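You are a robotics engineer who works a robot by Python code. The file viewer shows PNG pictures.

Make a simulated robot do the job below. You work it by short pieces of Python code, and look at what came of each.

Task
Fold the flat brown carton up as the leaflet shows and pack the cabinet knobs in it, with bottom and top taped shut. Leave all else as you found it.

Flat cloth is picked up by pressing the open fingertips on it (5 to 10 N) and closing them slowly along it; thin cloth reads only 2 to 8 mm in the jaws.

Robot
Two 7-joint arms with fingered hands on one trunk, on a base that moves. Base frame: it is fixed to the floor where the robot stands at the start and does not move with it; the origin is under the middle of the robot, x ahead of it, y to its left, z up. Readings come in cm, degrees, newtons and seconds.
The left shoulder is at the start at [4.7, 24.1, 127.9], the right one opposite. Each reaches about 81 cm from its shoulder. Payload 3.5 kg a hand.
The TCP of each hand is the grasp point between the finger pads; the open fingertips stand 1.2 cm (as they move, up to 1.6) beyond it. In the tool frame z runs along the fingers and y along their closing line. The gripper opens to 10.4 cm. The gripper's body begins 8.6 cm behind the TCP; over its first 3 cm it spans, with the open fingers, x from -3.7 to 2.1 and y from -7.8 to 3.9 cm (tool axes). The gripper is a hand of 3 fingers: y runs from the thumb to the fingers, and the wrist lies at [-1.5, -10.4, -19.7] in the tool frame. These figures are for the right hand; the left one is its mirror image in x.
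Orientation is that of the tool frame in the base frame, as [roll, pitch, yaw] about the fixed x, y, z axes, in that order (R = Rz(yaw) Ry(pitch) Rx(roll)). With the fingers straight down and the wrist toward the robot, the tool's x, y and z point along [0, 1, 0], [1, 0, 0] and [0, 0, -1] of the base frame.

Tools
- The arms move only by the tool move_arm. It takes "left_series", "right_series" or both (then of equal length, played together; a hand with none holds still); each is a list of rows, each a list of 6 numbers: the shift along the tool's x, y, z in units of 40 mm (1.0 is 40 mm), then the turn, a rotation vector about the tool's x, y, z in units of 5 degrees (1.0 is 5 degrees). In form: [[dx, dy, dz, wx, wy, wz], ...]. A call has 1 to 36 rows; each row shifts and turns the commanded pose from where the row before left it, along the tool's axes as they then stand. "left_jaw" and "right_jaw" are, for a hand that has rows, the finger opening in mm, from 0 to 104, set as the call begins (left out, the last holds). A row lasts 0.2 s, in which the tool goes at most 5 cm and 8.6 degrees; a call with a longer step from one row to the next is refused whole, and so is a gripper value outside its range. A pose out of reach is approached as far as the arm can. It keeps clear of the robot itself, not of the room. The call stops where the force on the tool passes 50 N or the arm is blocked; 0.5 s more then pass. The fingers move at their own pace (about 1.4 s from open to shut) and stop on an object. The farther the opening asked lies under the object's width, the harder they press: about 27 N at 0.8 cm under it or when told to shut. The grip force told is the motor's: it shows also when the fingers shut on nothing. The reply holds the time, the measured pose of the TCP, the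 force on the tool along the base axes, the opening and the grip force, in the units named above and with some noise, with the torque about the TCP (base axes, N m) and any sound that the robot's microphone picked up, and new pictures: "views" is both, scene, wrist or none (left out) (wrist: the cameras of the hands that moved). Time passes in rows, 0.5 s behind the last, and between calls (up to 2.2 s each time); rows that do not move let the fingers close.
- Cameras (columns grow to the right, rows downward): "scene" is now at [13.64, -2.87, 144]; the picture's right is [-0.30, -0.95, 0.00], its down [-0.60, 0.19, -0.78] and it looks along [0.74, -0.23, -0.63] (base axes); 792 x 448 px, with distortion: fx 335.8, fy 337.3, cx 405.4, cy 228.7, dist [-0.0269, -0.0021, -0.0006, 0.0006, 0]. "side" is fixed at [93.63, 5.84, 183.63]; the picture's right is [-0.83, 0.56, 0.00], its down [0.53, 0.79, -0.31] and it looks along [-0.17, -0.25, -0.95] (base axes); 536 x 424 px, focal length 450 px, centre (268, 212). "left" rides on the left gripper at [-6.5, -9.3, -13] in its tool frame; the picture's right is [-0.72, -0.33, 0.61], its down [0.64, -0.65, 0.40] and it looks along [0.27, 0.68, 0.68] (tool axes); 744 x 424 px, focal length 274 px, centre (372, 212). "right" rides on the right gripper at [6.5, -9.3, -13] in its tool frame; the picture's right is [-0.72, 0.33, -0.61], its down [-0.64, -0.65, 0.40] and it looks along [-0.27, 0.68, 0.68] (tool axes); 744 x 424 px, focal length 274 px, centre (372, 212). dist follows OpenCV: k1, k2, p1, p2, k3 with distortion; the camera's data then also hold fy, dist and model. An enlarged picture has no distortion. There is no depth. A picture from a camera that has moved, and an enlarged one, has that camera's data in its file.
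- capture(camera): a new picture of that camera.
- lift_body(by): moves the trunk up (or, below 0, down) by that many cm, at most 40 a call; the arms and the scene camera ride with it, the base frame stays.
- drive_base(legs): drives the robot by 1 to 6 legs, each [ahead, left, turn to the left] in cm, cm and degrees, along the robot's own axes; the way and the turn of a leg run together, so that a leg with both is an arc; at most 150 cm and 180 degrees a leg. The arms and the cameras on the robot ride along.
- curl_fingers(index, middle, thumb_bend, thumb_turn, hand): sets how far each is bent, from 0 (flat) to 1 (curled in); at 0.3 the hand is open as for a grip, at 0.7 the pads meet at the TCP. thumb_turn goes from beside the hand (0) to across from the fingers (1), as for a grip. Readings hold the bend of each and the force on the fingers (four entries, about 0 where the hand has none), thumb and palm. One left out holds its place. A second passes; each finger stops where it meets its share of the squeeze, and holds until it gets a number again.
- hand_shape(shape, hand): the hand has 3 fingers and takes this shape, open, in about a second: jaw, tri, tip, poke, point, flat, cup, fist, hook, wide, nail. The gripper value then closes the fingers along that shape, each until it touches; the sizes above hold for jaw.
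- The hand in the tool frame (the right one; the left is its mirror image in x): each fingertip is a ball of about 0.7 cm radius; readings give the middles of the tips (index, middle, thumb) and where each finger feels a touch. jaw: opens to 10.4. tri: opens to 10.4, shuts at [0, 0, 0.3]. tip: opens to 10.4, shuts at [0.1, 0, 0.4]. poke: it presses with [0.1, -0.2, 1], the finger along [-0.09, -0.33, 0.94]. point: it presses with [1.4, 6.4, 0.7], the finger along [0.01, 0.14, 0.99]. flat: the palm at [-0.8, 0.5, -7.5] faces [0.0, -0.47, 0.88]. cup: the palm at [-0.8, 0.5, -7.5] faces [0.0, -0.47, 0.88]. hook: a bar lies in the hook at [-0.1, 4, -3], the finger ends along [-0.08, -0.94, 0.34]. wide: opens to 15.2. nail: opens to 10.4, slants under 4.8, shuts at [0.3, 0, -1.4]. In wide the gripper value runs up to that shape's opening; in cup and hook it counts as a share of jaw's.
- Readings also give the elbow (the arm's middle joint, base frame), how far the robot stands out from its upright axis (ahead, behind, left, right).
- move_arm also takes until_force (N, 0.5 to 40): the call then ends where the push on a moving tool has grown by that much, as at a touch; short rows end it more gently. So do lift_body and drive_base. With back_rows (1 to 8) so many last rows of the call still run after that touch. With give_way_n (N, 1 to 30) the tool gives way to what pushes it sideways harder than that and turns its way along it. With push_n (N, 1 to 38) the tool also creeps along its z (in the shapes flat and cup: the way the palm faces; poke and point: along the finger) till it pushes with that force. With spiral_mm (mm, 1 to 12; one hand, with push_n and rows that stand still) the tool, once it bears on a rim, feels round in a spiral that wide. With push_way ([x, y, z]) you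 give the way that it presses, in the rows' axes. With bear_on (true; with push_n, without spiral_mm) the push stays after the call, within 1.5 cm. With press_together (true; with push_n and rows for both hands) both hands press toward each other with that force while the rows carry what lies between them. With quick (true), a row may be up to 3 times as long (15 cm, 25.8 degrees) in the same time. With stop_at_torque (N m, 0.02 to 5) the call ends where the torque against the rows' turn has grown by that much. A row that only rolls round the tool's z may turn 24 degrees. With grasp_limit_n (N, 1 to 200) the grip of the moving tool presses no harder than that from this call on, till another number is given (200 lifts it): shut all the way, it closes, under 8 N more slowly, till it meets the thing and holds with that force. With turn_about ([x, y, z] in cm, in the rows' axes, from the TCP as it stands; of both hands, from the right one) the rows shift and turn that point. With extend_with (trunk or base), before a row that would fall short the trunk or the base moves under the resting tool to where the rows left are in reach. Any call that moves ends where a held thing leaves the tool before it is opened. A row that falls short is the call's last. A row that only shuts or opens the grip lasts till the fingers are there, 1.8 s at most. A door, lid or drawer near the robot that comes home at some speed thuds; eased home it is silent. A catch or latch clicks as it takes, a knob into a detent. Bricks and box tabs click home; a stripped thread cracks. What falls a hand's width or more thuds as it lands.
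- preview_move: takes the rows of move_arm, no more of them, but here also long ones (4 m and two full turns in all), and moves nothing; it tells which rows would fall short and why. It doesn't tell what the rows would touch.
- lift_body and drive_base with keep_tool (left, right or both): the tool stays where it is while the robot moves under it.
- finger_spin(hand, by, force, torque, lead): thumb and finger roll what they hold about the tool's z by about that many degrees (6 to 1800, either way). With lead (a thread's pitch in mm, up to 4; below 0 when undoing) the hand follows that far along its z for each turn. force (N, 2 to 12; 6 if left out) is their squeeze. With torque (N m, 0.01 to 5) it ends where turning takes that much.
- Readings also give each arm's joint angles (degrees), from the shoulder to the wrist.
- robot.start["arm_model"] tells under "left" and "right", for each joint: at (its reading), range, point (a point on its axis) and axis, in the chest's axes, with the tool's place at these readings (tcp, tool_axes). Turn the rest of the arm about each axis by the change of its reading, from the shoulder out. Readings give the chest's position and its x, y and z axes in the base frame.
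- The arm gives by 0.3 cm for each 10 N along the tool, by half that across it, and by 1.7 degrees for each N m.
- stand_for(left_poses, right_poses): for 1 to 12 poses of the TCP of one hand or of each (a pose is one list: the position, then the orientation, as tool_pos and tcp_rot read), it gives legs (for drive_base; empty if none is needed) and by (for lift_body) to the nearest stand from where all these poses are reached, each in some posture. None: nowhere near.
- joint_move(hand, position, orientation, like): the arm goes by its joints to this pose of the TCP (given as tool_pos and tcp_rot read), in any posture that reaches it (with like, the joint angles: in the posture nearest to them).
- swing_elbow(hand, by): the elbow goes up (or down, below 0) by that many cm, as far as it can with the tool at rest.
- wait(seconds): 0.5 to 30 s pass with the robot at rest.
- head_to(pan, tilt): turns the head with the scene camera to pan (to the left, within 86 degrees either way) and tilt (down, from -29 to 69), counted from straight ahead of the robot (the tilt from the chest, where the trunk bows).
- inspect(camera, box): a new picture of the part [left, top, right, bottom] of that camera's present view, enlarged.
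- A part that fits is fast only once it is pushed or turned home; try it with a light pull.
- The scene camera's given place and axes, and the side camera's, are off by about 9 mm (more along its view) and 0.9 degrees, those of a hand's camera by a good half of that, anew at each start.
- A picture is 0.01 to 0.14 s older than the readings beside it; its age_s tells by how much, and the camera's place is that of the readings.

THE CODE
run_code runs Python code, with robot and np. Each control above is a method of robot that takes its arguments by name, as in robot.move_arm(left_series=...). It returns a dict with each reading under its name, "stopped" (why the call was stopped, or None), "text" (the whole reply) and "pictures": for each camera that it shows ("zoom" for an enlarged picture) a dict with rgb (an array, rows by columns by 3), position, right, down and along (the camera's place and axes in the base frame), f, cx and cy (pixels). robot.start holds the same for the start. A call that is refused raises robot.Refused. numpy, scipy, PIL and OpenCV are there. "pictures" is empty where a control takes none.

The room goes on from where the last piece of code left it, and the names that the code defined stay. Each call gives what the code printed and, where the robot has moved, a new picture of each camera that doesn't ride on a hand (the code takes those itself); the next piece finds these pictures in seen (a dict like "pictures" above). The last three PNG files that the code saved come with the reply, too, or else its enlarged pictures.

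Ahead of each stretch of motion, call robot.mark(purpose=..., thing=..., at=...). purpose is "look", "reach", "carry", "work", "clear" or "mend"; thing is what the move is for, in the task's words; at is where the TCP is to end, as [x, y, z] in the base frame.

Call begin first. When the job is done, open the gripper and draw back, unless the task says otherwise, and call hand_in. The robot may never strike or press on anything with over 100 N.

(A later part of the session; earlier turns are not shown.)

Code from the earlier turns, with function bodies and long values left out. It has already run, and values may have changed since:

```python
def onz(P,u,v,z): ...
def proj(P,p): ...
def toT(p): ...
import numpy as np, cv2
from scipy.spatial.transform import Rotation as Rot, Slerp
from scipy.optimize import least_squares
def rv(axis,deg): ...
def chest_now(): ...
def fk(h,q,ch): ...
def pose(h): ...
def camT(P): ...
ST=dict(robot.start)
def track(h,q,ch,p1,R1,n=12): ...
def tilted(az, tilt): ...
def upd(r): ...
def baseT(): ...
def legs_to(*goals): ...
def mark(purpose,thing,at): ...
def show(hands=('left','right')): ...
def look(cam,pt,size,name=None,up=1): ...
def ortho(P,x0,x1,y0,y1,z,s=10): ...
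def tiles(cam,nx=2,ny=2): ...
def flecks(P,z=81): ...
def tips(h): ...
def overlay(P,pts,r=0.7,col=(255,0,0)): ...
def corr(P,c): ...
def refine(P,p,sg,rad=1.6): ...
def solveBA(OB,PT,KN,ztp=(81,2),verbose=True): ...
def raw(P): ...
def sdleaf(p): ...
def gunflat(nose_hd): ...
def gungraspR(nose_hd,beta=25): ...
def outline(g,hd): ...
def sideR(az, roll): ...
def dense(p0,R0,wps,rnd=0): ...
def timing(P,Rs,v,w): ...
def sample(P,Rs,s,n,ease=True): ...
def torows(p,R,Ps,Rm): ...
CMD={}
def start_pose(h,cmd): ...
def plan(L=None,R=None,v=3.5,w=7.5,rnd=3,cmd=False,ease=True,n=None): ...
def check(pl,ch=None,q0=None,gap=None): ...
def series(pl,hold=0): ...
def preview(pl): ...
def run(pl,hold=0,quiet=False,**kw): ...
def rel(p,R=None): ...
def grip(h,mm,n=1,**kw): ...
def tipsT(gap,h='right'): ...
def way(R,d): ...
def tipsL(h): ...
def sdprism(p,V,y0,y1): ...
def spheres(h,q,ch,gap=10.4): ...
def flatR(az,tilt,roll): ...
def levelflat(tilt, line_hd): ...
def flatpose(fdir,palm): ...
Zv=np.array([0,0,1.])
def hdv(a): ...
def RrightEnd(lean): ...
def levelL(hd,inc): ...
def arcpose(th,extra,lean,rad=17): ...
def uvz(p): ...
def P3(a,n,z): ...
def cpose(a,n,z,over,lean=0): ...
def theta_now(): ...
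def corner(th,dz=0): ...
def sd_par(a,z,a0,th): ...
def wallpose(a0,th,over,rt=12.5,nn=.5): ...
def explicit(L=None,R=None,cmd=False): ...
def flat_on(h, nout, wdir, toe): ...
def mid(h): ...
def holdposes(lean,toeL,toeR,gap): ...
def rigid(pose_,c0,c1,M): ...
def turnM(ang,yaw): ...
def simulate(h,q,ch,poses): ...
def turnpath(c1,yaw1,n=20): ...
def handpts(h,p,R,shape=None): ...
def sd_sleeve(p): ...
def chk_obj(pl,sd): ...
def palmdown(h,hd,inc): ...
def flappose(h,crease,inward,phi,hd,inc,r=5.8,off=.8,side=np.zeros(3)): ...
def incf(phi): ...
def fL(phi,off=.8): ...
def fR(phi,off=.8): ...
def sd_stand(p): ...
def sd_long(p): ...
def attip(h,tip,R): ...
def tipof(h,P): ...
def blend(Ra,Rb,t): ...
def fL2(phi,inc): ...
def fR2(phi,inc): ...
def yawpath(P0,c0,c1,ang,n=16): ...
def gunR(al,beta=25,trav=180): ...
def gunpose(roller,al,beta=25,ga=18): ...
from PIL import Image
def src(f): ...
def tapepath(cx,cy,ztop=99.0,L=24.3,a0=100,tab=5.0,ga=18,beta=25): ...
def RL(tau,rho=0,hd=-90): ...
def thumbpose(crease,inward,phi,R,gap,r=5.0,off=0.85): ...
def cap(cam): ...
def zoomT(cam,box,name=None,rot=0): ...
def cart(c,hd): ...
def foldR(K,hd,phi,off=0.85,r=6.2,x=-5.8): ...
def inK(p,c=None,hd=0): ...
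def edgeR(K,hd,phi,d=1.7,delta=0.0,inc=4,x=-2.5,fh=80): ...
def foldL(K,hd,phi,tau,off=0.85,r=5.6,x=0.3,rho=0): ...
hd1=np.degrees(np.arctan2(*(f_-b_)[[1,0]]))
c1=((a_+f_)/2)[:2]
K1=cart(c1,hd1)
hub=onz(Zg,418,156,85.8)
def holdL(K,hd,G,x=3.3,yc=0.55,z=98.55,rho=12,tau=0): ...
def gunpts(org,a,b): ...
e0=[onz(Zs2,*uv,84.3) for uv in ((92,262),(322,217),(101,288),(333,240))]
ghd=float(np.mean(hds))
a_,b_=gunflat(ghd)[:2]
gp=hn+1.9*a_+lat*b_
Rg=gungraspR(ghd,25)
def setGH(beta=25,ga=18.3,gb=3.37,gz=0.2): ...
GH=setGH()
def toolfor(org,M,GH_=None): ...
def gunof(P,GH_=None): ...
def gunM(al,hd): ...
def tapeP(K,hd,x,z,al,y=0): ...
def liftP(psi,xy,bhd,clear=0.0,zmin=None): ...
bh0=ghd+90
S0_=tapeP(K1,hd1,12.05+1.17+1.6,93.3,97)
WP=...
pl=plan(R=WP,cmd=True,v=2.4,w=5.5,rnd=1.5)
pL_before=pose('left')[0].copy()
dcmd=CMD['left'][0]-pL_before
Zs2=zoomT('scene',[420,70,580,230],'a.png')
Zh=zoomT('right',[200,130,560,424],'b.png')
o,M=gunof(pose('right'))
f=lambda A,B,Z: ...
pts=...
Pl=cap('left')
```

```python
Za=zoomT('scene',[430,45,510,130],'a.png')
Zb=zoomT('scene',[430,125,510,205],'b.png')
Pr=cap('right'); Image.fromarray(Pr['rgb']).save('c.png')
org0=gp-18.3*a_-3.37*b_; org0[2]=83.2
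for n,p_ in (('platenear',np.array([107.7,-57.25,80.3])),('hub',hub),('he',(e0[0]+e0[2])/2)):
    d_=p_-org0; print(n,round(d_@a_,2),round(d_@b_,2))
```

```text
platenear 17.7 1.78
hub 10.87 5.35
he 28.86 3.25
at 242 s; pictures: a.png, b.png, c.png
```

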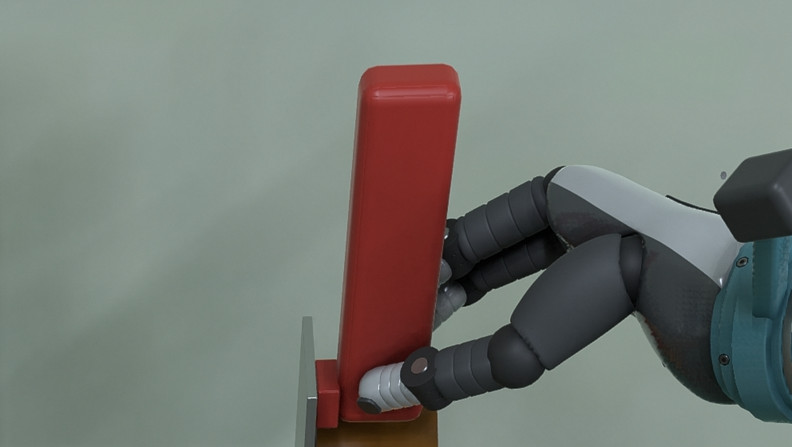

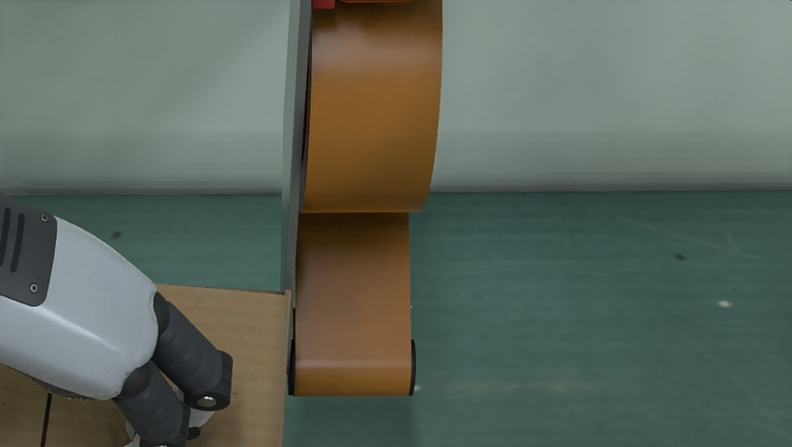

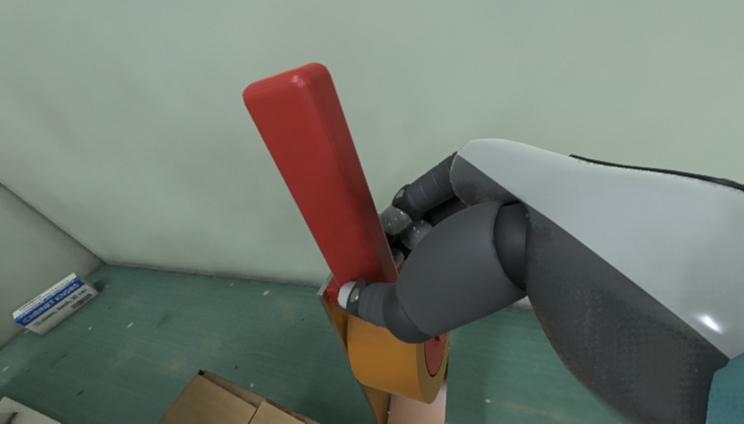

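```python
def fitgun(obs,P_,verbose=True,sa=4):
    o0,M0=setGH(); g0=np.array([18.3,3.37,0.2])
    def mk(x):
        Mt=Rot.from_rotvec(np.radians(x[3:6])).as_matrix()@M0
        return (x[:3]-Mt@g0,Mt)
    def res(x):
        o,M=gunof(P_,mk(x)); r=list(x[:3]/np.array([0.4,0.12,0.4]))+list(x[3:6]/np.array([sa,10,8]))
        for Pc,uv,g,sg in obs:
            p=o+M@np.array(g); e=(proj(Pc,p)[0]-np.array(uv))*((p-Pc['position'])@Pc['along'])/Pc['f']; r+=list(e/sg)
        return np.array(r)
    s=least_squares(res,np.zeros(6))
    if verbose: print('fit',np.round(s.x,2),'res',np.round(res(s.x)[6:],1))
    return mk(s.x)
obs=[(Za,(410,79),(29,3.37,0.3),0.3),(Za,(341,420),(16.5,2.45,1.7),0.3),(Za,(310,398),(17.5,1.9,3.0),0.3),
     (Zb,(292,367),(0,0,2.7),0.25),(Zb,(412,367),(0,0,-2.7),0.25),
     (Pr,(246,92),(28.85,2.5,1.7),0.2),(Pr,(303,77),(28.85,2.5,-1.1),0.2),(Pr,(319,294),(17.5,1.9,3.0),0.25)]
GH=fitgun(obs,pose('right'))
o,M=gunof(pose('right')); print(inK(o,c1,hd1),np.round(M,2))
print('beta',np.degrees(np.arctan2(-GH[1][2,0],GH[1][0,0])),np.round(GH[1],2),np.round(GH[0],2))
Z1=zoomT('scene',[330,160,480,320],'a.png')
```

```text
fit [-0.09 -0.06  0.05  2.27  6.05  5.43] res [ 0.1 -1.2  0.  -1.3 -0.1 -0.3 -0.8 -0.3  0.8 -0.1  0.3  0.9 -0.   0.5  0.1  0.4]
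[14.1, -11.9, 92.5] [[ 0.11  0.99  0.06]
 [ 0.05 -0.07  1.  ]
 [ 0.99 -0.11 -0.06]]
beta 31.086536626091025 [[ 0.85 -0.09  0.52]
 [ 0.1   0.99  0.01]
 [-0.51  0.04  0.86]] [-15.47  -5.28   9.13]
at 242 s; pictures: a.png
```

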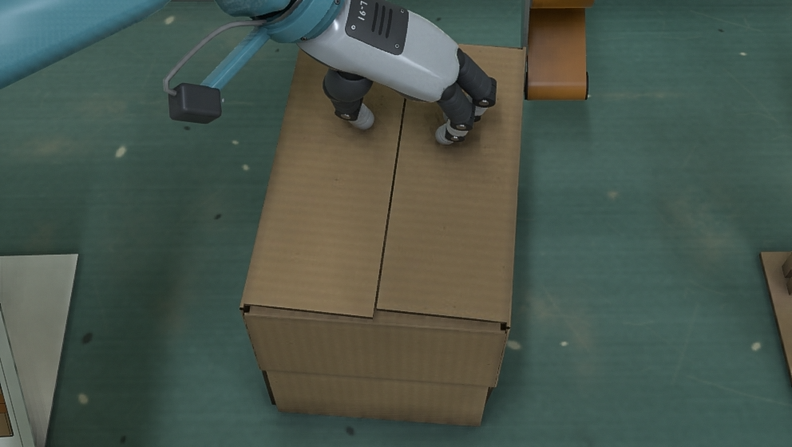

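```python
sn=onz(Z1,375,313,98.87); sf=onz(Z1,404,100,98.87); nl=onz(Z1,241,308,98.6); nr=onz(Z1,510,327,98.6); fr_=onz(Z1,527,48,98.8); nm_=onz(Z1,374,323,98.4)
print(np.round([sn,sf,nl,nr,fr_,nm_],2))
hd1=np.degrees(np.arctan2(*(sf-sn)[[1,0]])); print(hd1,np.degrees(np.arctan2(*(fr_-nr)[[1,0]])),np.degrees(np.arctan2(*(nl-nr)[[1,0]])))
u_=hdv(hd1); xn=((nl+nr)/2-sn)@u_
c1=(sn+u_*(xn+12.05))[:2]; K1=cart(c1,hd1); print(c1,[inK(p_,c1,hd1) for p_ in (sn,sf,nl,nr,fr_,nm_)])
# check with the right wrist camera
print([inK(onz(Pr,*uv,98.8),c1,hd1) for uv in ((201,371),(265,402))])
XF=12.05; XN=-12.05; ZTOP=98.87; RR0=1.17
P0=pose('right'); o,M=gunof(P0)
A0=103
WP=[tapeP(K1,hd1,15.3,92.8,98,y=-10.5),tapeP(K1,hd1,15.3,93.3,A0,y=-2),tapeP(K1,hd1,XF+RR0+1.2,93.3,A0)]
pl=plan(R=WP,v=2.4,w=5.5,rnd=1.5); check(pl,gap=2)
for P_ in list(zip(pl['right'][2],pl['right'][3])):
    o,M=gunof(P_); print(np.round(P_[0],1),'roller',inK(o,c1,hd1),'hub',np.round(o+M@np.array([10.2,5.95,0]),1),'end',np.round(o+M@np.array([29,3.37,0]),1),'cam',inK(P_[0]+P_[1]@np.array([6.5,-9.3,-13]),c1,hd1))
q=check(pl,gap=2)['right']
ps=[tapeP(K1,hd1,XF+RR0-1.5,z,A0) for z in (93.3,96,98.5)]+[tapeP(K1,hd1,x,100,a) for x,a in ((12,98),(10,90),(8,86),(4,80),(0,70),(-4,60),(-8,50),(-12,42))]+[tapeP(K1,hd1,XN-RR0,z,40) for z in (98,96,93.5)]+[tapeP(K1,hd1,XN-RR0,93.5,a) for a in (48,55,62)]
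print(simulate('right',q,chest_now(),ps))
```

```text
[[ 79.49 -24.95  98.87]
 [ 96.88 -27.04  98.87]
 [ 80.06 -16.25  98.6 ]
 [ 78.55 -33.59  98.6 ]
 [101.97 -36.63  98.8 ]
 [ 79.01 -24.87  98.4 ]]
-6.85697571979489 -7.395916521546838 85.0509332773808
[ 91.27 -26.36] [[-11.9, 0.0, 98.9], [5.7, 0.0, 98.9], [-12.3, 8.7, 98.6], [-11.8, -8.7, 98.6], [11.8, -8.9, 98.8], [-12.4, 0.0, 98.4]]
[[11.7, 8.3, 98.8], [11.9, -0.4, 98.8]]
right 7 rows; ik err 0.0 worst ('wallB', 8.0, 'fing', 5) q [ 51.   6. -11.  42.  58. -45.  22.] elbow [ 74.3 -49.5 122.9]
[109.9 -39.1 110.5] roller [14.4, -11.3, 92.7] hub [111.3 -39.7 102.1] end [111.1 -39.1 121. ] cam [11.2, -18.2, 123.2]
[111.4 -38.  110.5] roller [15.3, -9.3, 92.9] hub [112.7 -38.4 102. ] end [113.  -38.4 121. ] cam [12.8, -17.0, 123.3]
[112.1 -36.  110.5] roller [15.3, -7.3, 93.0] hub [113.1 -36.3 102. ] end [113.8 -36.4 121. ] cam [13.5, -14.9, 123.4]
[112.7 -33.9 110.5] roller [15.3, -5.2, 93.1] hub [113.6 -34.3 102. ] end [114.7 -34.4 120.9] cam [14.2, -12.8, 123.6]
[113.3 -31.9 110.5] roller [15.3, -3.1, 93.2] hub [114.  -32.2 101.9] end [115.5 -32.4 120.8] cam [14.8, -10.7, 123.7]
[113.3 -29.8 110.5] roller [14.8, -1.0, 93.3] hub [113.9 -30.1 101.9] end [115.6 -30.3 120.8] cam [14.7, -8.7, 123.8]
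[113.  -28.8 110.5] roller [14.4, -0.0, 93.3] hub [113.6 -29.1 101.9] end [115.3 -29.3 120.8] cam [14.3, -7.7, 123.8]
right 7 rows; ik err 0.0 worst ('wallB', 8.0, 'fing', 5) q [ 51.   6. -11.  42.  58. -45.  22.] elbow [ 74.3 -49.5 122.9]
(array([-34.5 ,  11.86, -27.58, 129.92,   5.1 ,  -3.63,  32.96]), {'step': 20, 'margin': 10, 'err': 0.01, 'min6': 1, 'worst': ('wallB', 8.5, 'fing')})
at 242 s; pictures: none, as the robot has not moved
```

```python
hd1=-7.15; K1=cart(c1,hd1); XF=12.0; XN=-12.25
WP=[tapeP(K1,hd1,15.3,92.8,98,y=-10.5),tapeP(K1,hd1,15.3,93.3,A0,y=-2),tapeP(K1,hd1,XF+RR0+1.0,93.3,A0)]
pl=plan(R=WP,v=2.4,w=5.5,rnd=1.5)
mark('carry','tape gun',WP[-1][0])
r=run(pl,hold=2,quiet=True); show(['right'])
F0=np.array(ST['right_force']) if 'right_force' in ST else None
print([k for k in ST if k.startswith('right')])
o,M=gunof(pose('right')); print('roller',inK(o,c1,hd1))
pl=explicit(R=[tapeP(K1,hd1,XF+RR0+d,93.3,A0) for d in (0.5,0,-0.4,-0.8,-1.2,-1.6)],cmd=True)
mark('work','tape',pl['right'][2][-1])
r=run(pl,until_force=2.5); show(['left'])
o,M=gunof(pose('right')); print('roller',inK(o,c1,hd1)); print(r['text'][-600:])
Pr=cap('right'); Image.fromarray(Pr['rgb']).save('a.png')
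Za=zoomT('scene',[370,45,500,215],'b.png')
Pl=cap('left'); Image.fromarray(Pl['rgb']).save('c.png')
```

```text
t 244.4 stopped: None base [ 43.6 -26.5   7.5] chest z 140.11
right p [112.84 -29.11 110.68] z [ 0.03  0.86 -0.51] y [ 0.99 -0.11 -0.12] F [ 0.  -0.4 -3.8] M [ 0.01 -0.01  0.01] gap 1.47 grip 26.8
   q [ 50.   7. -11.  45.  58. -46.  23.] elbow [ 74.1 -50.  122.2] ff [14.7, 11.7, 0.0, 0.1, 25.8, 0.0] ('wallB', 8.8, 'fing')
  > right joints allow a turn about the tool's z of: [50.0, -10.0]
  > left_touch: [[-0.85, 3.09, 1.16], -, [-0.17, -3.42, 1.07]]
  > right_touch: [[0.51, 1.0, 0.28], [-1.17, 0.92, 0.34], [-0.06, -1.12, 0.31]]
['right_tool_pos', 'right_tcp_rot', 'right_ft_force', 'right_moment', 'right_finger_gap', 'right_gripper_force', 'right_shape', 'right_bend', 'right_finger forces', 'right_fingertips', 'right_joint angles', 'right_elbow', "right joints allow a turn about the tool's z of", 'right_mean force', 'right_touch']
roller [14.3, -0.2, 93.5]
t 246.1 stopped: None base [ 43.6 -26.5   7.5] chest z 140.11
right p [110.21 -28.72 110.53] z [ 0.04  0.86 -0.51] y [ 0.99 -0.11 -0.12] F [ 0.1 -0.6 -5. ] M [ 0.01 -0.03 -0.03] gap 1.43 grip 27.3
   q [ 43.   8. -12.  58.  53. -48.  31.] elbow [ 71.7 -50.8 119.5] ff [14.4, 12.3, 0.0, 0.0, 25.7, 0.0] ('wallB', 11.4, 'fing')
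  > right joints allow a turn about the tool's z of: [60.0, -30.0]
  > left_touch: [[-0.85, 3.08, 1.22], -, [-0.24, -3.51, 1.08]]
  > right_touch: [[0.53, 0.97, 0.33], [-1.23, 0.98, 0.47], [-0.19, -1.22, 0.31]]
t 246.1 stopped: None base [ 43.6 -26.5   7.5] chest z 140.11
left p [ 93.9  -27.08  99.99] z [ 0.2  -0.05 -0.98] y [-0.13 -0.99  0.03] F [-0.6  0.7 11.2] M [ 0.04  0.08 -0.02] gap 4.84 grip 0.8
   q [ 66.   2. -86.  47. 104. -50. -79.] elbow [ 70.8  -0.7 127.5] ff [5.8, 0.0, 0.0, 0.0, 5.6, 0.0] ('leaf', 15.7, 'fore')
  > right joints allow a turn about the tool's z of: [60.0, -30.0]
  > left_touch: [[-0.85, 3.08, 1.22], -, [-0.24, -3.51, 1.08]]
  > right_touch: [[0.53, 0.97, 0.33], [-1.23, 0.98, 0.47], [-0.19, -1.22, 0.31]]
roller [11.8, -0.2, 93.3]
gertips: [[0.47, 1.35, 0.34], [-1.23, 1.38, 0.38], [-0.19, -1.76, 0.3]]
right_touch: [[0.53, 0.97, 0.33], [-1.23, 0.98, 0.47], [-0.19, -1.22, 0.31]]
right_joint angles: [42.8, 8.3, -12.0, 58.2, 52.8, -47.9, 31.3]
right_elbow: [36.02, -80.13, 119.51]
right joints allow a turn about the tool's z of: [60.0, -30.0]
trunk travel left (down, up): [-49.7, 25.7]
robot x, y, heading: [24.12, -44.97, -23.0]
stands out: [70.6, 24.0, 29.7, 33.5]
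chest position: [24.86, -45.09, 140.11]
chest axes: [[0.9194, -0.3925, -0.0239], [0.3927, 0.9197, -0.0001], [0.022, -0.0093, 0.9997]]
head pan, tilt: [-7.9, 56.0]
at 246 s; pictures: scene, side, a.png, b.png, c.png
```

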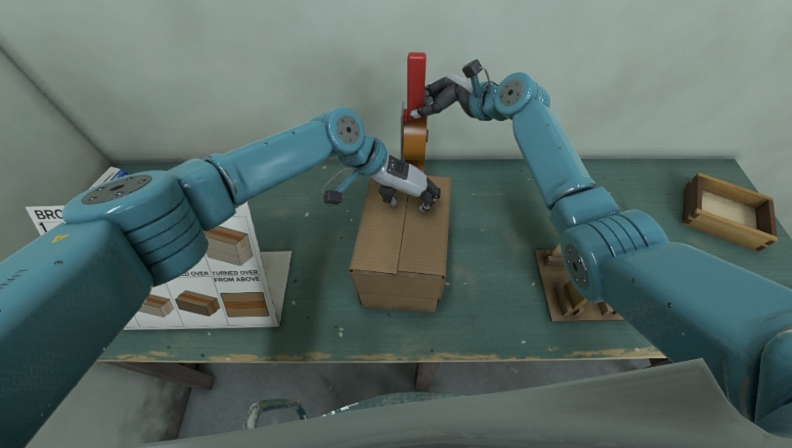

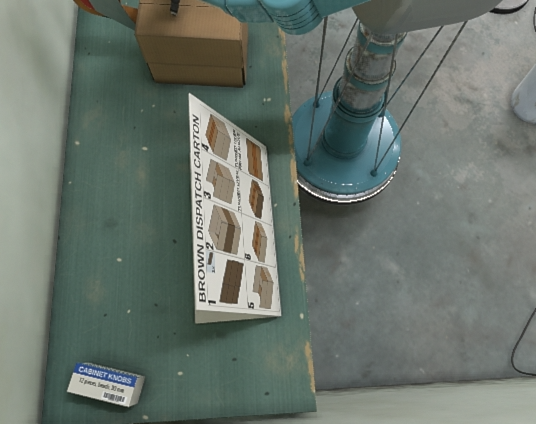

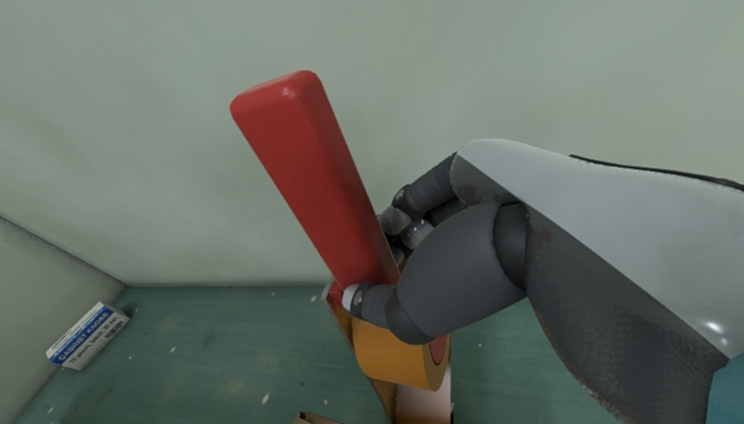

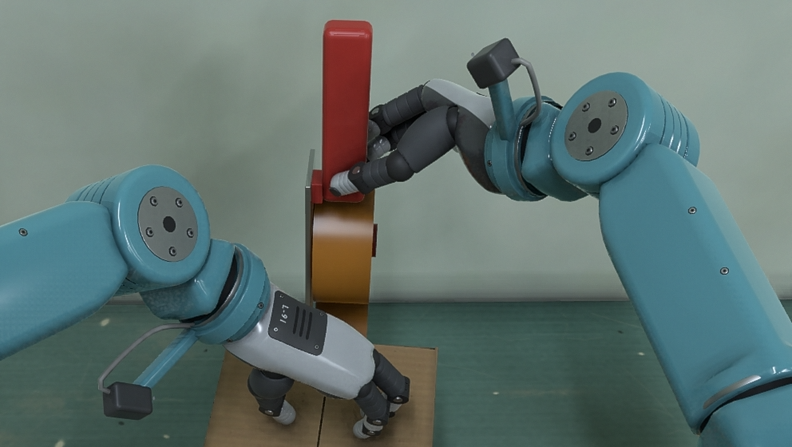

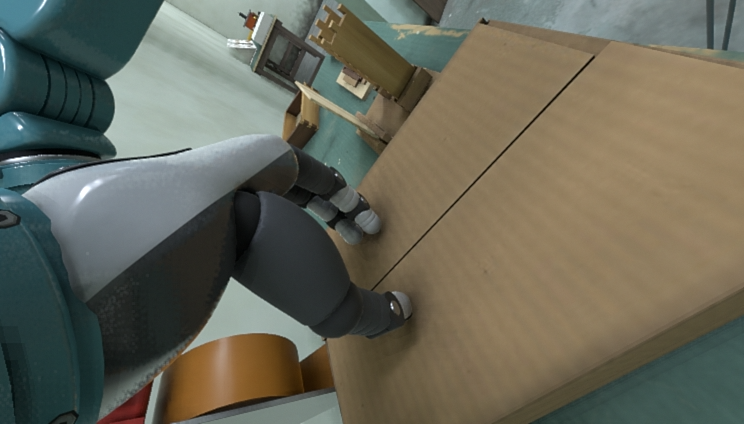

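```python
def redmask(P):
    im=P['rgb'].astype(int); return (im[...,0]>70)&(im[...,0]>2.0*im[...,1])&(im[...,0]>2.0*im[...,2])&(im[...,1]<1.35*im[...,2]+6)
def boxpts(a0,a1,b0,b1,z0,z1,r=0.4):
    out=[]
    sph=[np.array([np.cos(u)*np.cos(v),np.sin(u)*np.cos(v),np.sin(v)]) for u in np.linspace(0,2*np.pi,12,endpoint=False) for v in np.linspace(-1.3,1.3,7)]
    for A in (a0+r,a1-r):
        for B in (b0+r,b1-r):
            for Z in (z0+r,z1-r): out+=[np.array([A,B,Z])+r*s for s in sph]
    return np.array(out)
HB=boxpts(16.4,29,2.37,4.37,-1.2,1.8)
def gunfit(P_=None,verbose=True,save=None):
    P_=P_ or pose('right'); Pc=cap('right'); m=redmask(Pc).astype('u1'); m[235:]=0
    n,lab,st,ce=cv2.connectedComponentsWithStats(m); k=1+np.argmax(st[1:,4]); m=(lab==k).astype('u1')
    cs=max(cv2.findContours(m,cv2.RETR_EXTERNAL,cv2.CHAIN_APPROX_NONE)[0],key=len); hull=cv2.convexHull(cs)
    m2=np.zeros_like(m); cv2.fillConvexPoly(m2,hull,1); cs=max(cv2.findContours(m2,cv2.RETR_EXTERNAL,cv2.CHAIN_APPROX_NONE)[0],key=len)[:,0].astype(float)
    cs=cs[cs[:,1]<228][::4]
    o0,M0=setGH(); g0=np.array([18.3,3.37,0.2])
    def mk(x):
        Mt=Rot.from_rotvec(np.radians(x[3:6])).as_matrix()@M0
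        return (x[:3]-Mt@g0,Mt)
    def res(x):
        o,M=gunof(P_,mk(x)); uv=proj(Pc,o+HB@M.T); H=cv2.convexHull(uv.astype('f4'))[:,0].astype(float)
        E=np.roll(H,-1,0)-H; N=np.stack([E[:,1],-E[:,0]],1)/np.linalg.norm(E,axis=1)[:,None]
        if ((H.mean(0)-H)*N).sum(1).mean()>0: N=-N
        d=((cs[:,None]-H[None])*N[None]).sum(2).max(1)+0.5
        return np.r_[d/2.0,(x[:3]-[0,-0.08,0])/np.array([0.25,0.1,0.2]),(x[3:6]-[0,5,0])/np.array([3,10,20])]
    s=least_squares(res,np.array([0,0,0,0,5,0.]),diff_step=None,x_scale=[.1,.1,.1,1,1,1],jac='3-point') if False else least_squares(res,np.array([0.01,0.01,0.01,0.1,5,0.1]),jac=lambda x:np.stack([(res(x+dx)-res(x-dx))/(2*np.abs(dx).sum()) for dx in np.diag([.02,.02,.02,.2,.2,.2])],1))
    g=mk(s.x); o,M=gunof(P_,g)
    if verbose: print('gunfit',np.round(s.x,2),'rms',round(float(np.sqrt(np.mean(s.fun[:-6]**2))*2),2),'roller',inK(o,c1,hd1),'alpha',round(np.degrees(np.arctan2(M[2,0],-M[:,0]@hdv(hd1))),1),'zg',np.round(M[:,2],2))
    if save: Image.fromarray(Pc['rgb']).save(save)
    return g
def ft(h='right',s=0.5):
    Fs=[];Ms=[]
    return np.round(toT(np.array(ST[h+'_ft_force'])),2),np.round(toT(np.array(ST[h+'_moment'])),3)
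g=gunfit()
pl=explicit(R=[tapeP(K1,hd1,XF+RR0+d,93.3,A0+e) for d,e in ((-2.0,1),(-2.5,2),(-3.0,3),(-3.4,4))],cmd=True)
r=run(pl,until_force=2.5,hold=2); show(['left'])
g=gunfit(save='a.png')
Pl=cap('left'); Image.fromarray(Pl['rgb']).save('c.png')
```

```text
gunfit [ 0.04 -0.13  0.21  2.64  8.15 -3.17] rms 1.41 roller [13.9, 0.5, 92.5] alpha 95.2 zg [0.05 1.   0.05]
t 247.5 stopped: None base [ 43.6 -26.5   7.5] chest z 140.11
right p [109.62 -28.51 110.01] z [ 0.    0.86 -0.51] y [ 0.98 -0.11 -0.19] F [ 0.9 -0.3 -4.5] M [ 0.02 -0.1  -0.01] gap 1.36 grip 26.6
   q [ 43.   8. -12.  58.  52. -51.  35.] elbow [ 71.5 -50.8 119.3] ff [12.7, 14.0, 0.0, 0.0, 25.5, 0.0] ('wallB', 11.9, 'fing')
  > right joints allow a turn about the tool's z of: [60.0, -40.0]
  > left_touch: [[-0.94, 3.06, 1.23], -, [-0.27, -3.49, 1.15]]
  > right_touch: [[0.8, 0.85, 0.28], [-1.17, 1.08, 0.42], [-0.24, -1.31, 0.32]]
t 247.5 stopped: None base [ 43.6 -26.5   7.5] chest z 140.11
left p [ 93.9  -27.08  99.99] z [ 0.2  -0.05 -0.98] y [-0.13 -0.99  0.03] F [-1.3  0.6 11.9] M [ 0.04  0.03 -0.02] gap 4.84 grip 0.3
   q [ 66.   2. -86.  47. 104. -50. -79.] elbow [ 70.8  -0.7 127.5] ff [5.8, 0.0, 0.1, 0.1, 5.5, 0.0] ('leaf', 15.7, 'fore')
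  > right joints allow a turn about the tool's z of: [60.0, -40.0]
  > left_touch: [[-0.94, 3.06, 1.23], -, [-0.27, -3.49, 1.15]]
  > right_touch: [[0.8, 0.85, 0.28], [-1.17, 1.08, 0.42], [-0.24, -1.31, 0.32]]
gunfit [ -0.05  -0.2    0.02   5.38   7.8  -11.49] rms 1.74 roller [13.9, 0.1, 91.9] alpha 93.3 zg [-0.06  1.    0.05]
at 248 s; pictures: scene, side, a.png, c.png
```

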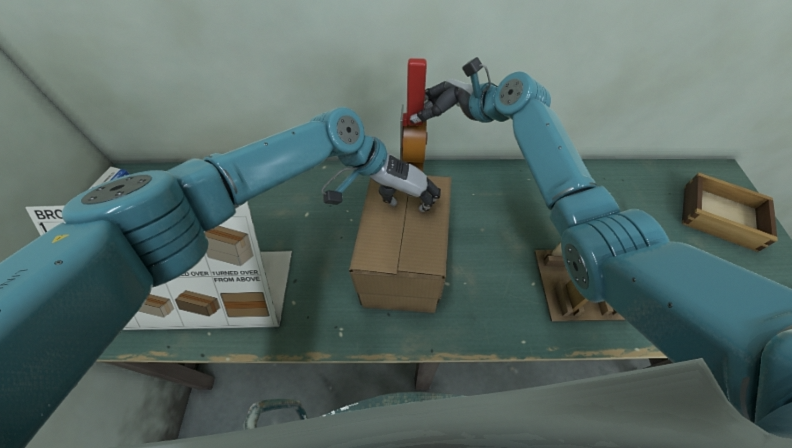

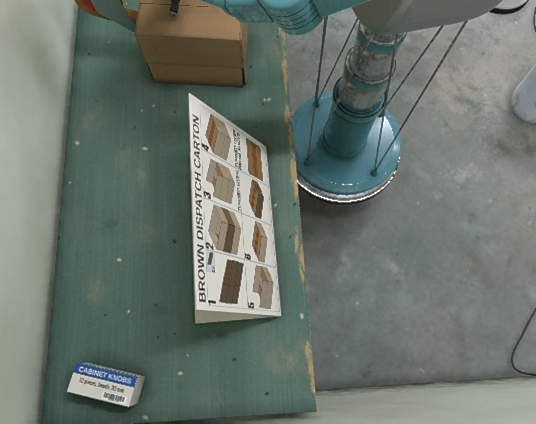

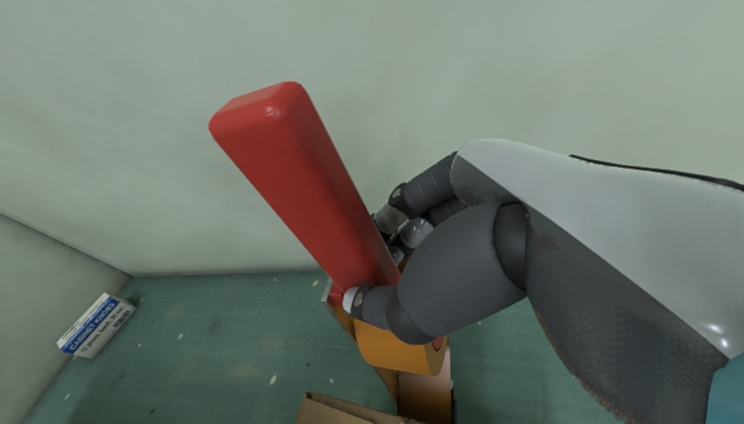

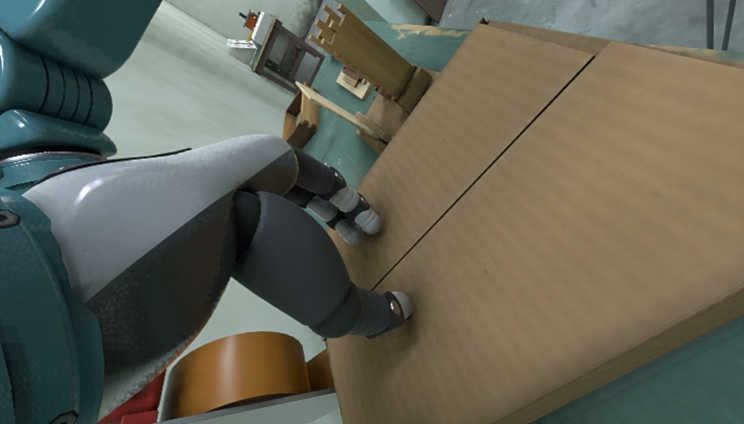

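```python
print(ST['right_fingertips'],ST['right_bend'])
p_,R_=CMD['right']; axY=hdv(hd1+90)
Rs_=[(p_+np.array([0,0,0.25*i]),rv(axY,3.0*(i+1))@R_) for i in range(4)]
o,M=gunof(Rs_[-1]); print('nominal roller',inK(o,c1,hd1),np.degrees(np.arctan2(M[2,0],-M[:,0]@hdv(hd1))))
pl=explicit(R=Rs_,cmd=True); check(pl,gap=2)
r=run(pl,hold=3); show(['left'])
print(ST['right_fingertips'],ST['right_bend'],np.round(toT(np.array(ST['right_mean force'])),2))
g=gunfit(save='a.png')
Za=zoomT('scene',[370,45,500,215],'b.png')
Pl=cap('left'); Image.fromarray(Pl['rgb']).save('c.png')
```

```text
[[0.77, 1.15, 0.3], [-1.13, 1.48, 0.37], [-0.33, -1.73, 0.26]] [0.67, 0.64, 0.63, 1.0]
nominal roller [6.5, -0.0, 96.2] 119.0
right 4 rows; ik err 0.0 worst ('wallB', 11.4, 'palm', 3) q [ 50.   8. -12.  50.  52. -59.  41.] elbow [ 73.9 -50.2 122.3]
t 249.1 stopped: None base [ 43.6 -26.5   7.5] chest z 140.11
right p [109.72 -28.61 110.86] z [-0.1   0.88 -0.47] y [ 0.92 -0.1  -0.38] F [ 3.   0.2 -5.5] M [-0.07 -0.53 -0.06] gap 1.37 grip 26.8
   q [ 50.   8. -12.  50.  53. -59.  40.] elbow [ 74.1 -50.4 122.3] ff [12.9, 18.5, 0.0, 0.0, 28.1, 0.1] ('wallB', 11.2, 'palm')
  > right joints allow a turn about the tool's z of: [40.0, -40.0]
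  > left_touch: [[-0.84, 3.13, 1.2], -, [-0.22, -3.47, 1.15]]
  > right_touch: [[0.45, 0.73, 0.31], [-1.18, 1.21, 0.63], [-0.35, -1.33, 0.24]]
t 249.1 stopped: None base [ 43.6 -26.5   7.5] chest z 140.11
left p [ 93.91 -27.07  99.99] z [ 0.2  -0.05 -0.98] y [-0.13 -0.99  0.03] F [-1.3  0.4 12.2] M [ 0.04  0.03 -0.03] gap 4.84 grip 0.5
   q [ 66.   2. -86.  47. 104. -50. -78.] elbow [ 70.8  -0.7 127.5] ff [5.8, 0.1, 0.0, 0.0, 5.6, 0.2] ('leaf', 15.7, 'fore')
  > right joints allow a turn about the tool's z of: [40.0, -40.0]
  > left_touch: [[-0.84, 3.13, 1.2], -, [-0.22, -3.47, 1.15]]
  > right_touch: [[0.45, 0.73, 0.31], [-1.18, 1.21, 0.63], [-0.35, -1.33, 0.24]]
[[0.63, 1.12, 0.35], [-0.97, 1.55, 0.36], [-0.62, -1.78, 0.29]] [0.69, 0.64, 0.63, 1.0] [ 2.78 -0.44 -4.39]
gunfit [ -0.01  -0.15   0.14  -2.8    7.41 -21.26] rms 0.63 roller [14.4, 0.6, 92.7] alpha 92.3 zg [-0.01  1.    0.06]
at 249 s; pictures: scene, side, a.png, b.png, c.png
```

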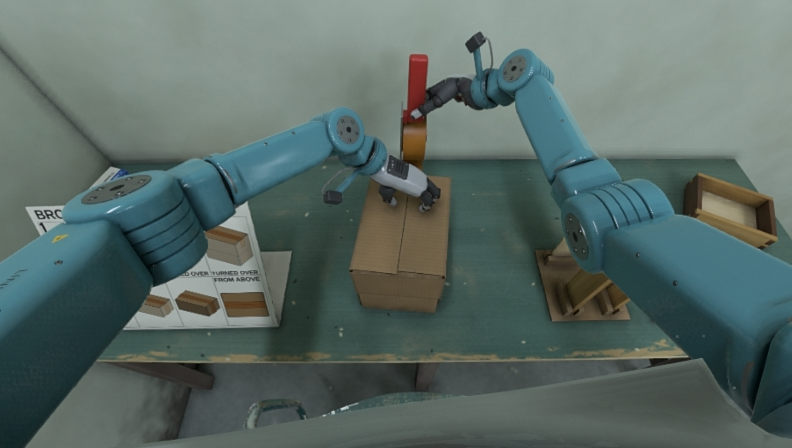

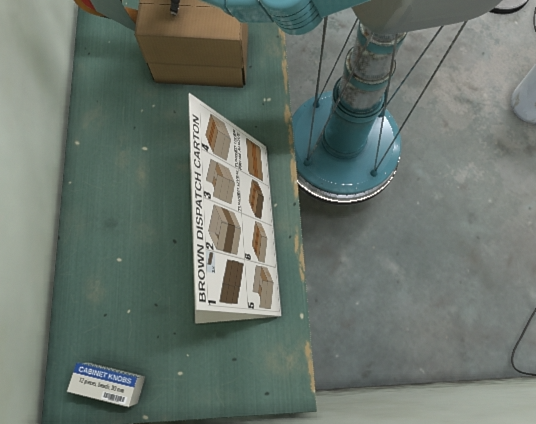

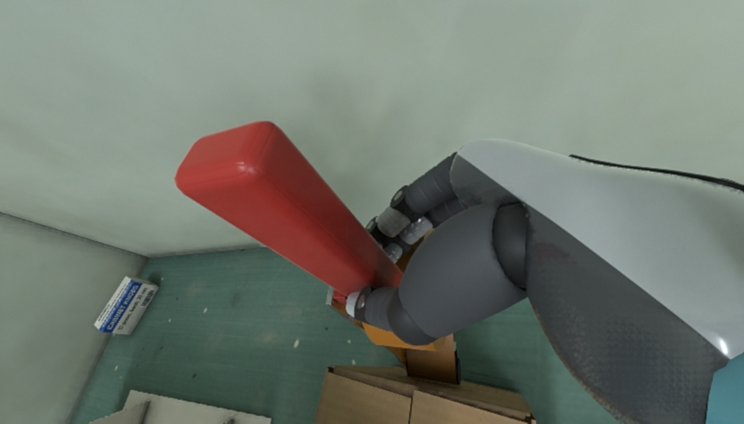

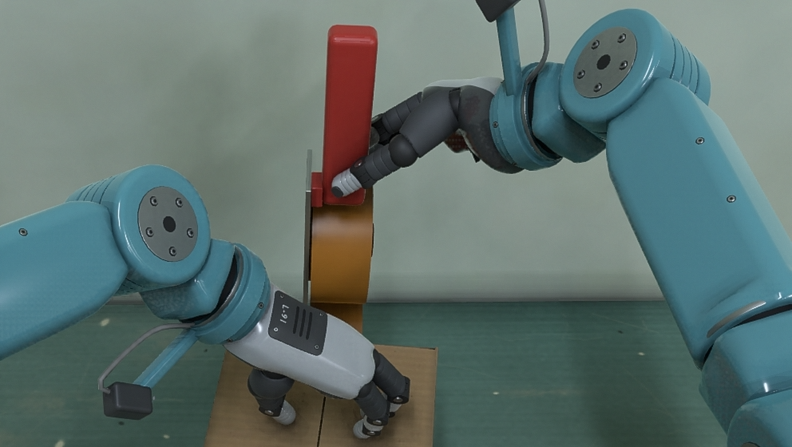

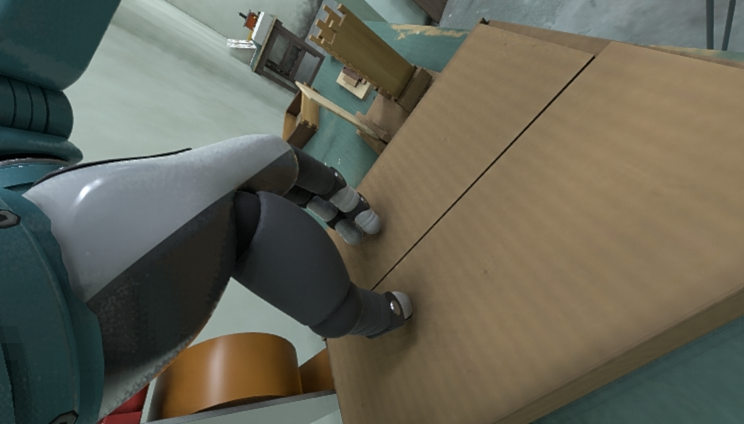

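```python
p_,R_=CMD['right']
pl=explicit(R=[(p_+np.array([0,0,d]),R_) for d in (0.3,0.8,1.4,2.0,2.6,3.2,3.7,4.0)],cmd=True)
mark('work','tape',pl['right'][2][-1])
r=run(pl,until_force=12); show(['left'])
print([l for l in r['text'].split('\n') if 'sound' in l.lower() or 'heard' in l.lower()])
print(ST['right_fingertips'],ST['right_bend'])
g=gunfit(save='a.png')
Zr_=zoomT('right',[300,290,520,424],'b.png')
Pl=cap('left'); Image.fromarray(Pl['rgb']).save('c.png')
```

```text
t 251.3 stopped: None base [ 43.6 -26.5   7.5] chest z 140.11
right p [109.73 -28.66 114.76] z [-0.09  0.88 -0.47] y [ 0.92 -0.1  -0.37] F [ 4.9  0.8 -5.4] M [-0.04 -0.7  -0.09] gap 1.37 grip 27.2
   q [ 51.   9. -12.  56.  51. -64.  46.] elbow [ 74.5 -50.7 122.8] ff [16.0, 18.0, 0.1, 0.0, 29.6, 0.0] ('wallB', 11.2, 'palm')
  > right joints allow a turn about the tool's z of: [40.0, -50.0]
  > heard: rip
  > left_touch: [[-1.03, 3.08, 1.25], -, [-0.21, -3.5, 1.07]]
  > right_touch: [[0.61, 0.72, 0.31], [-1.24, 1.38, 0.68], [-0.16, -1.42, 0.28]]
t 251.3 stopped: None base [ 43.6 -26.5   7.5] chest z 140.11
left p [ 93.92 -27.08  99.99] z [ 0.2  -0.05 -0.98] y [-0.13 -0.99  0.03] F [-1.4  0.9 11. ] M [0.04 0.08 0.01] gap 4.84 grip 0.1
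   q [ 66.   2. -86.  47. 104. -50. -78.] elbow [ 70.8  -0.7 127.5] ff [6.0, 0.0, 0.0, 0.0, 5.8, 0.0] ('leaf', 15.7, 'fore')
  > right joints allow a turn about the tool's z of: [40.0, -50.0]
  > heard: rip
  > left_touch: [[-1.03, 3.08, 1.25], -, [-0.21, -3.5, 1.07]]
  > right_touch: [[0.61, 0.72, 0.31], [-1.24, 1.38, 0.68], [-0.16, -1.42, 0.28]]
['heard: rip']
[[0.63, 1.12, 0.35], [-0.99, 1.61, 0.28], [-0.27, -1.74, 0.29]] [0.68, 0.63, 0.63, 1.0]
gunfit [ -0.03  -0.13   0.07  -3.81   6.47 -19.  ] rms 0.71 roller [14.1, 0.1, 96.7] alpha 93.3 zg [0.02 1.   0.04]
at 251 s; pictures: scene, side, a.png, b.png, c.png
```

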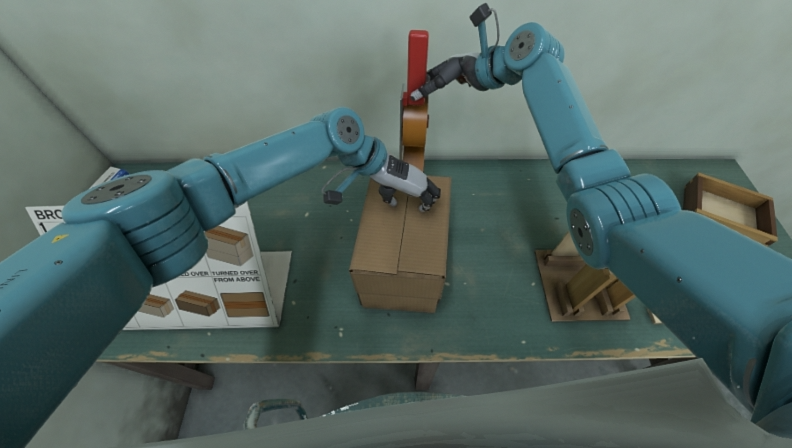

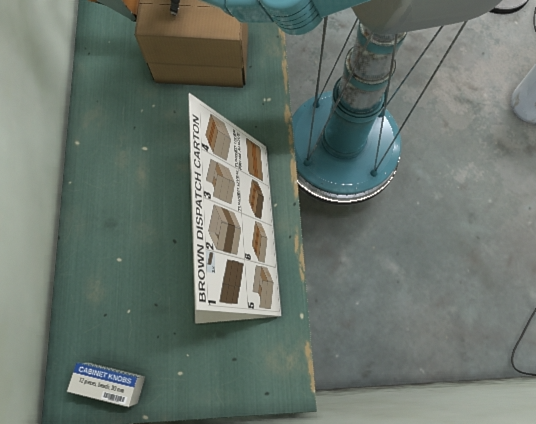

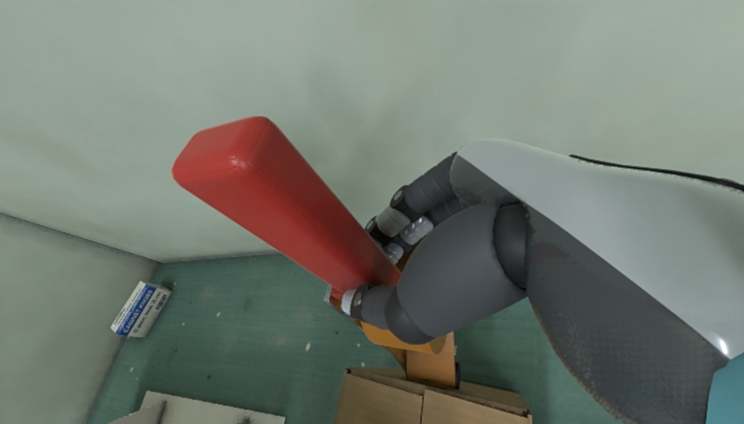

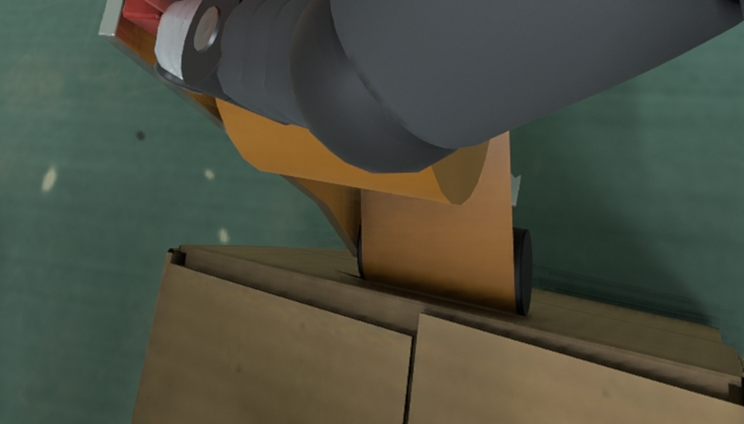

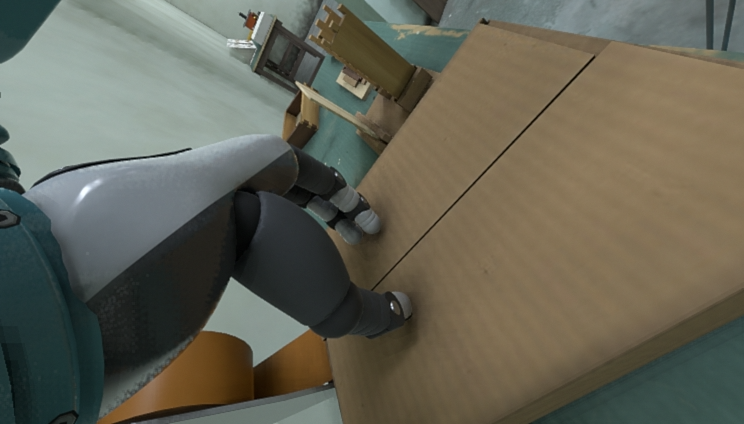

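```python
def tapeS(K,hd,x,z,al,gam,y=0.0):
    M=gunM(al,hd); p=K(x,y,z)+M@np.array([18.3,3.37,0.2]); R=M@GH[1].T
    return (p,rv(hdv(hd+90),gam)@R)
P_=tapeS(K1,hd1,13.17,96.96,96.5,22.5); print(np.round(P_[0]-CMD['right'][0],2),np.round(P_[0]-pose('right')[0],2),np.degrees(Rot.from_matrix(P_[1].T@CMD['right'][1]).magnitude()))
W=[(13.17,97.5,96.5,22.5),(13.15,98.1,96.3,21.5),(13.05,98.7,96,20),(12.7,99.3,95,18),(12.1,99.7,94,16),(11.4,99.85,93,15),(10.6,99.8,92,14),(9.8,99.7,91,13),(9.3,99.65,90,13)]
pl=explicit(R=[tapeS(K1,hd1,*w) for w in W],cmd=True); check(pl,gap=2)
mark('work','tape',pl['right'][2][-1])
r=run(pl,until_force=14); show(['left'])
print(ST['right_fingertips'],ST['right_bend'],inK(pose('right')[0],c1,hd1))
g=gunfit(save='a.png')
Zr_=zoomT('right',[290,280,520,424],'b.png')
Pl=cap('left'); Image.fromarray(Pl['rgb']).save('c.png')
```

```text
[ 0.16 -0.02  0.1 ] [0.01 0.18 0.  ] 3.2513750245358403e-15
right 9 rows; ik err 0.0 worst ('wallB', 11.2, 'palm', 0) q [ 35.  12. -14.  90.  42. -62.  54.] elbow [ 68.6 -53.2 116.8]
t 255.1 stopped: None base [ 43.6 -26.5   7.5] chest z 140.16
right p [103.8  -27.89 118.08] z [ 0.03  0.86 -0.51] y [ 0.98 -0.12 -0.13] F [ 0.2  0.3 -3.4] M [-0.05  0.01  0.  ] gap 1.37 grip 26.3
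   q [ 36.  15. -17.  90.  44. -60.  57.] elbow [ 68.8 -54.3 117.3] ff [17.7, 10.6, 0.0, 0.0, 27.0, 0.0] ('rack', 16.5, 'upper')
  > right joints allow a turn about the tool's z of: [100.0, -90.0]
  > heard: rip, snap
  > left_touch: [[-0.91, 3.03, 1.26], -, [-0.26, -3.53, 1.18]]
  > right_touch: [[0.54, 1.2, 0.42], [-1.11, 0.8, 0.32], [0.71, -1.16, 0.28]]
t 255.1 stopped: None base [ 43.6 -26.5   7.5] chest z 140.16
left p [ 93.91 -27.07 100.03] z [ 0.2  -0.05 -0.98] y [-0.13 -0.99  0.02] F [-1.1  1.5 12.4] M [ 0.08  0.02 -0.02] gap 4.71 grip 0.5
   q [ 66.   1. -86.  46. 104. -49. -79.] elbow [ 70.5  -0.8 127.6] ff [5.4, 0.1, 0.0, 0.0, 7.2, 0.0] ('leaf', 15.6, 'fore')
  > right joints allow a turn about the tool's z of: [100.0, -90.0]
  > heard: rip, snap
  > left_touch: [[-0.91, 3.03, 1.26], -, [-0.26, -3.53, 1.18]]
  > right_touch: [[0.54, 1.2, 0.42], [-1.11, 0.8, 0.32], [0.71, -1.16, 0.28]]
[[0.49, 1.48, 0.44], [-1.2, 1.21, 0.37], [0.83, -1.48, 0.27]] [0.63, 0.67, 0.64, 0.98] [12.6, 0.0, 118.1]
gunfit [ 0.25 -0.16  0.03  1.28  3.91 12.74] rms 0.58 roller [3.2, -0.2, 102.2] alpha 109.6 zg [ 0.19  0.98 -0.05]
at 255 s; pictures: scene, side, a.png, b.png, c.png
```

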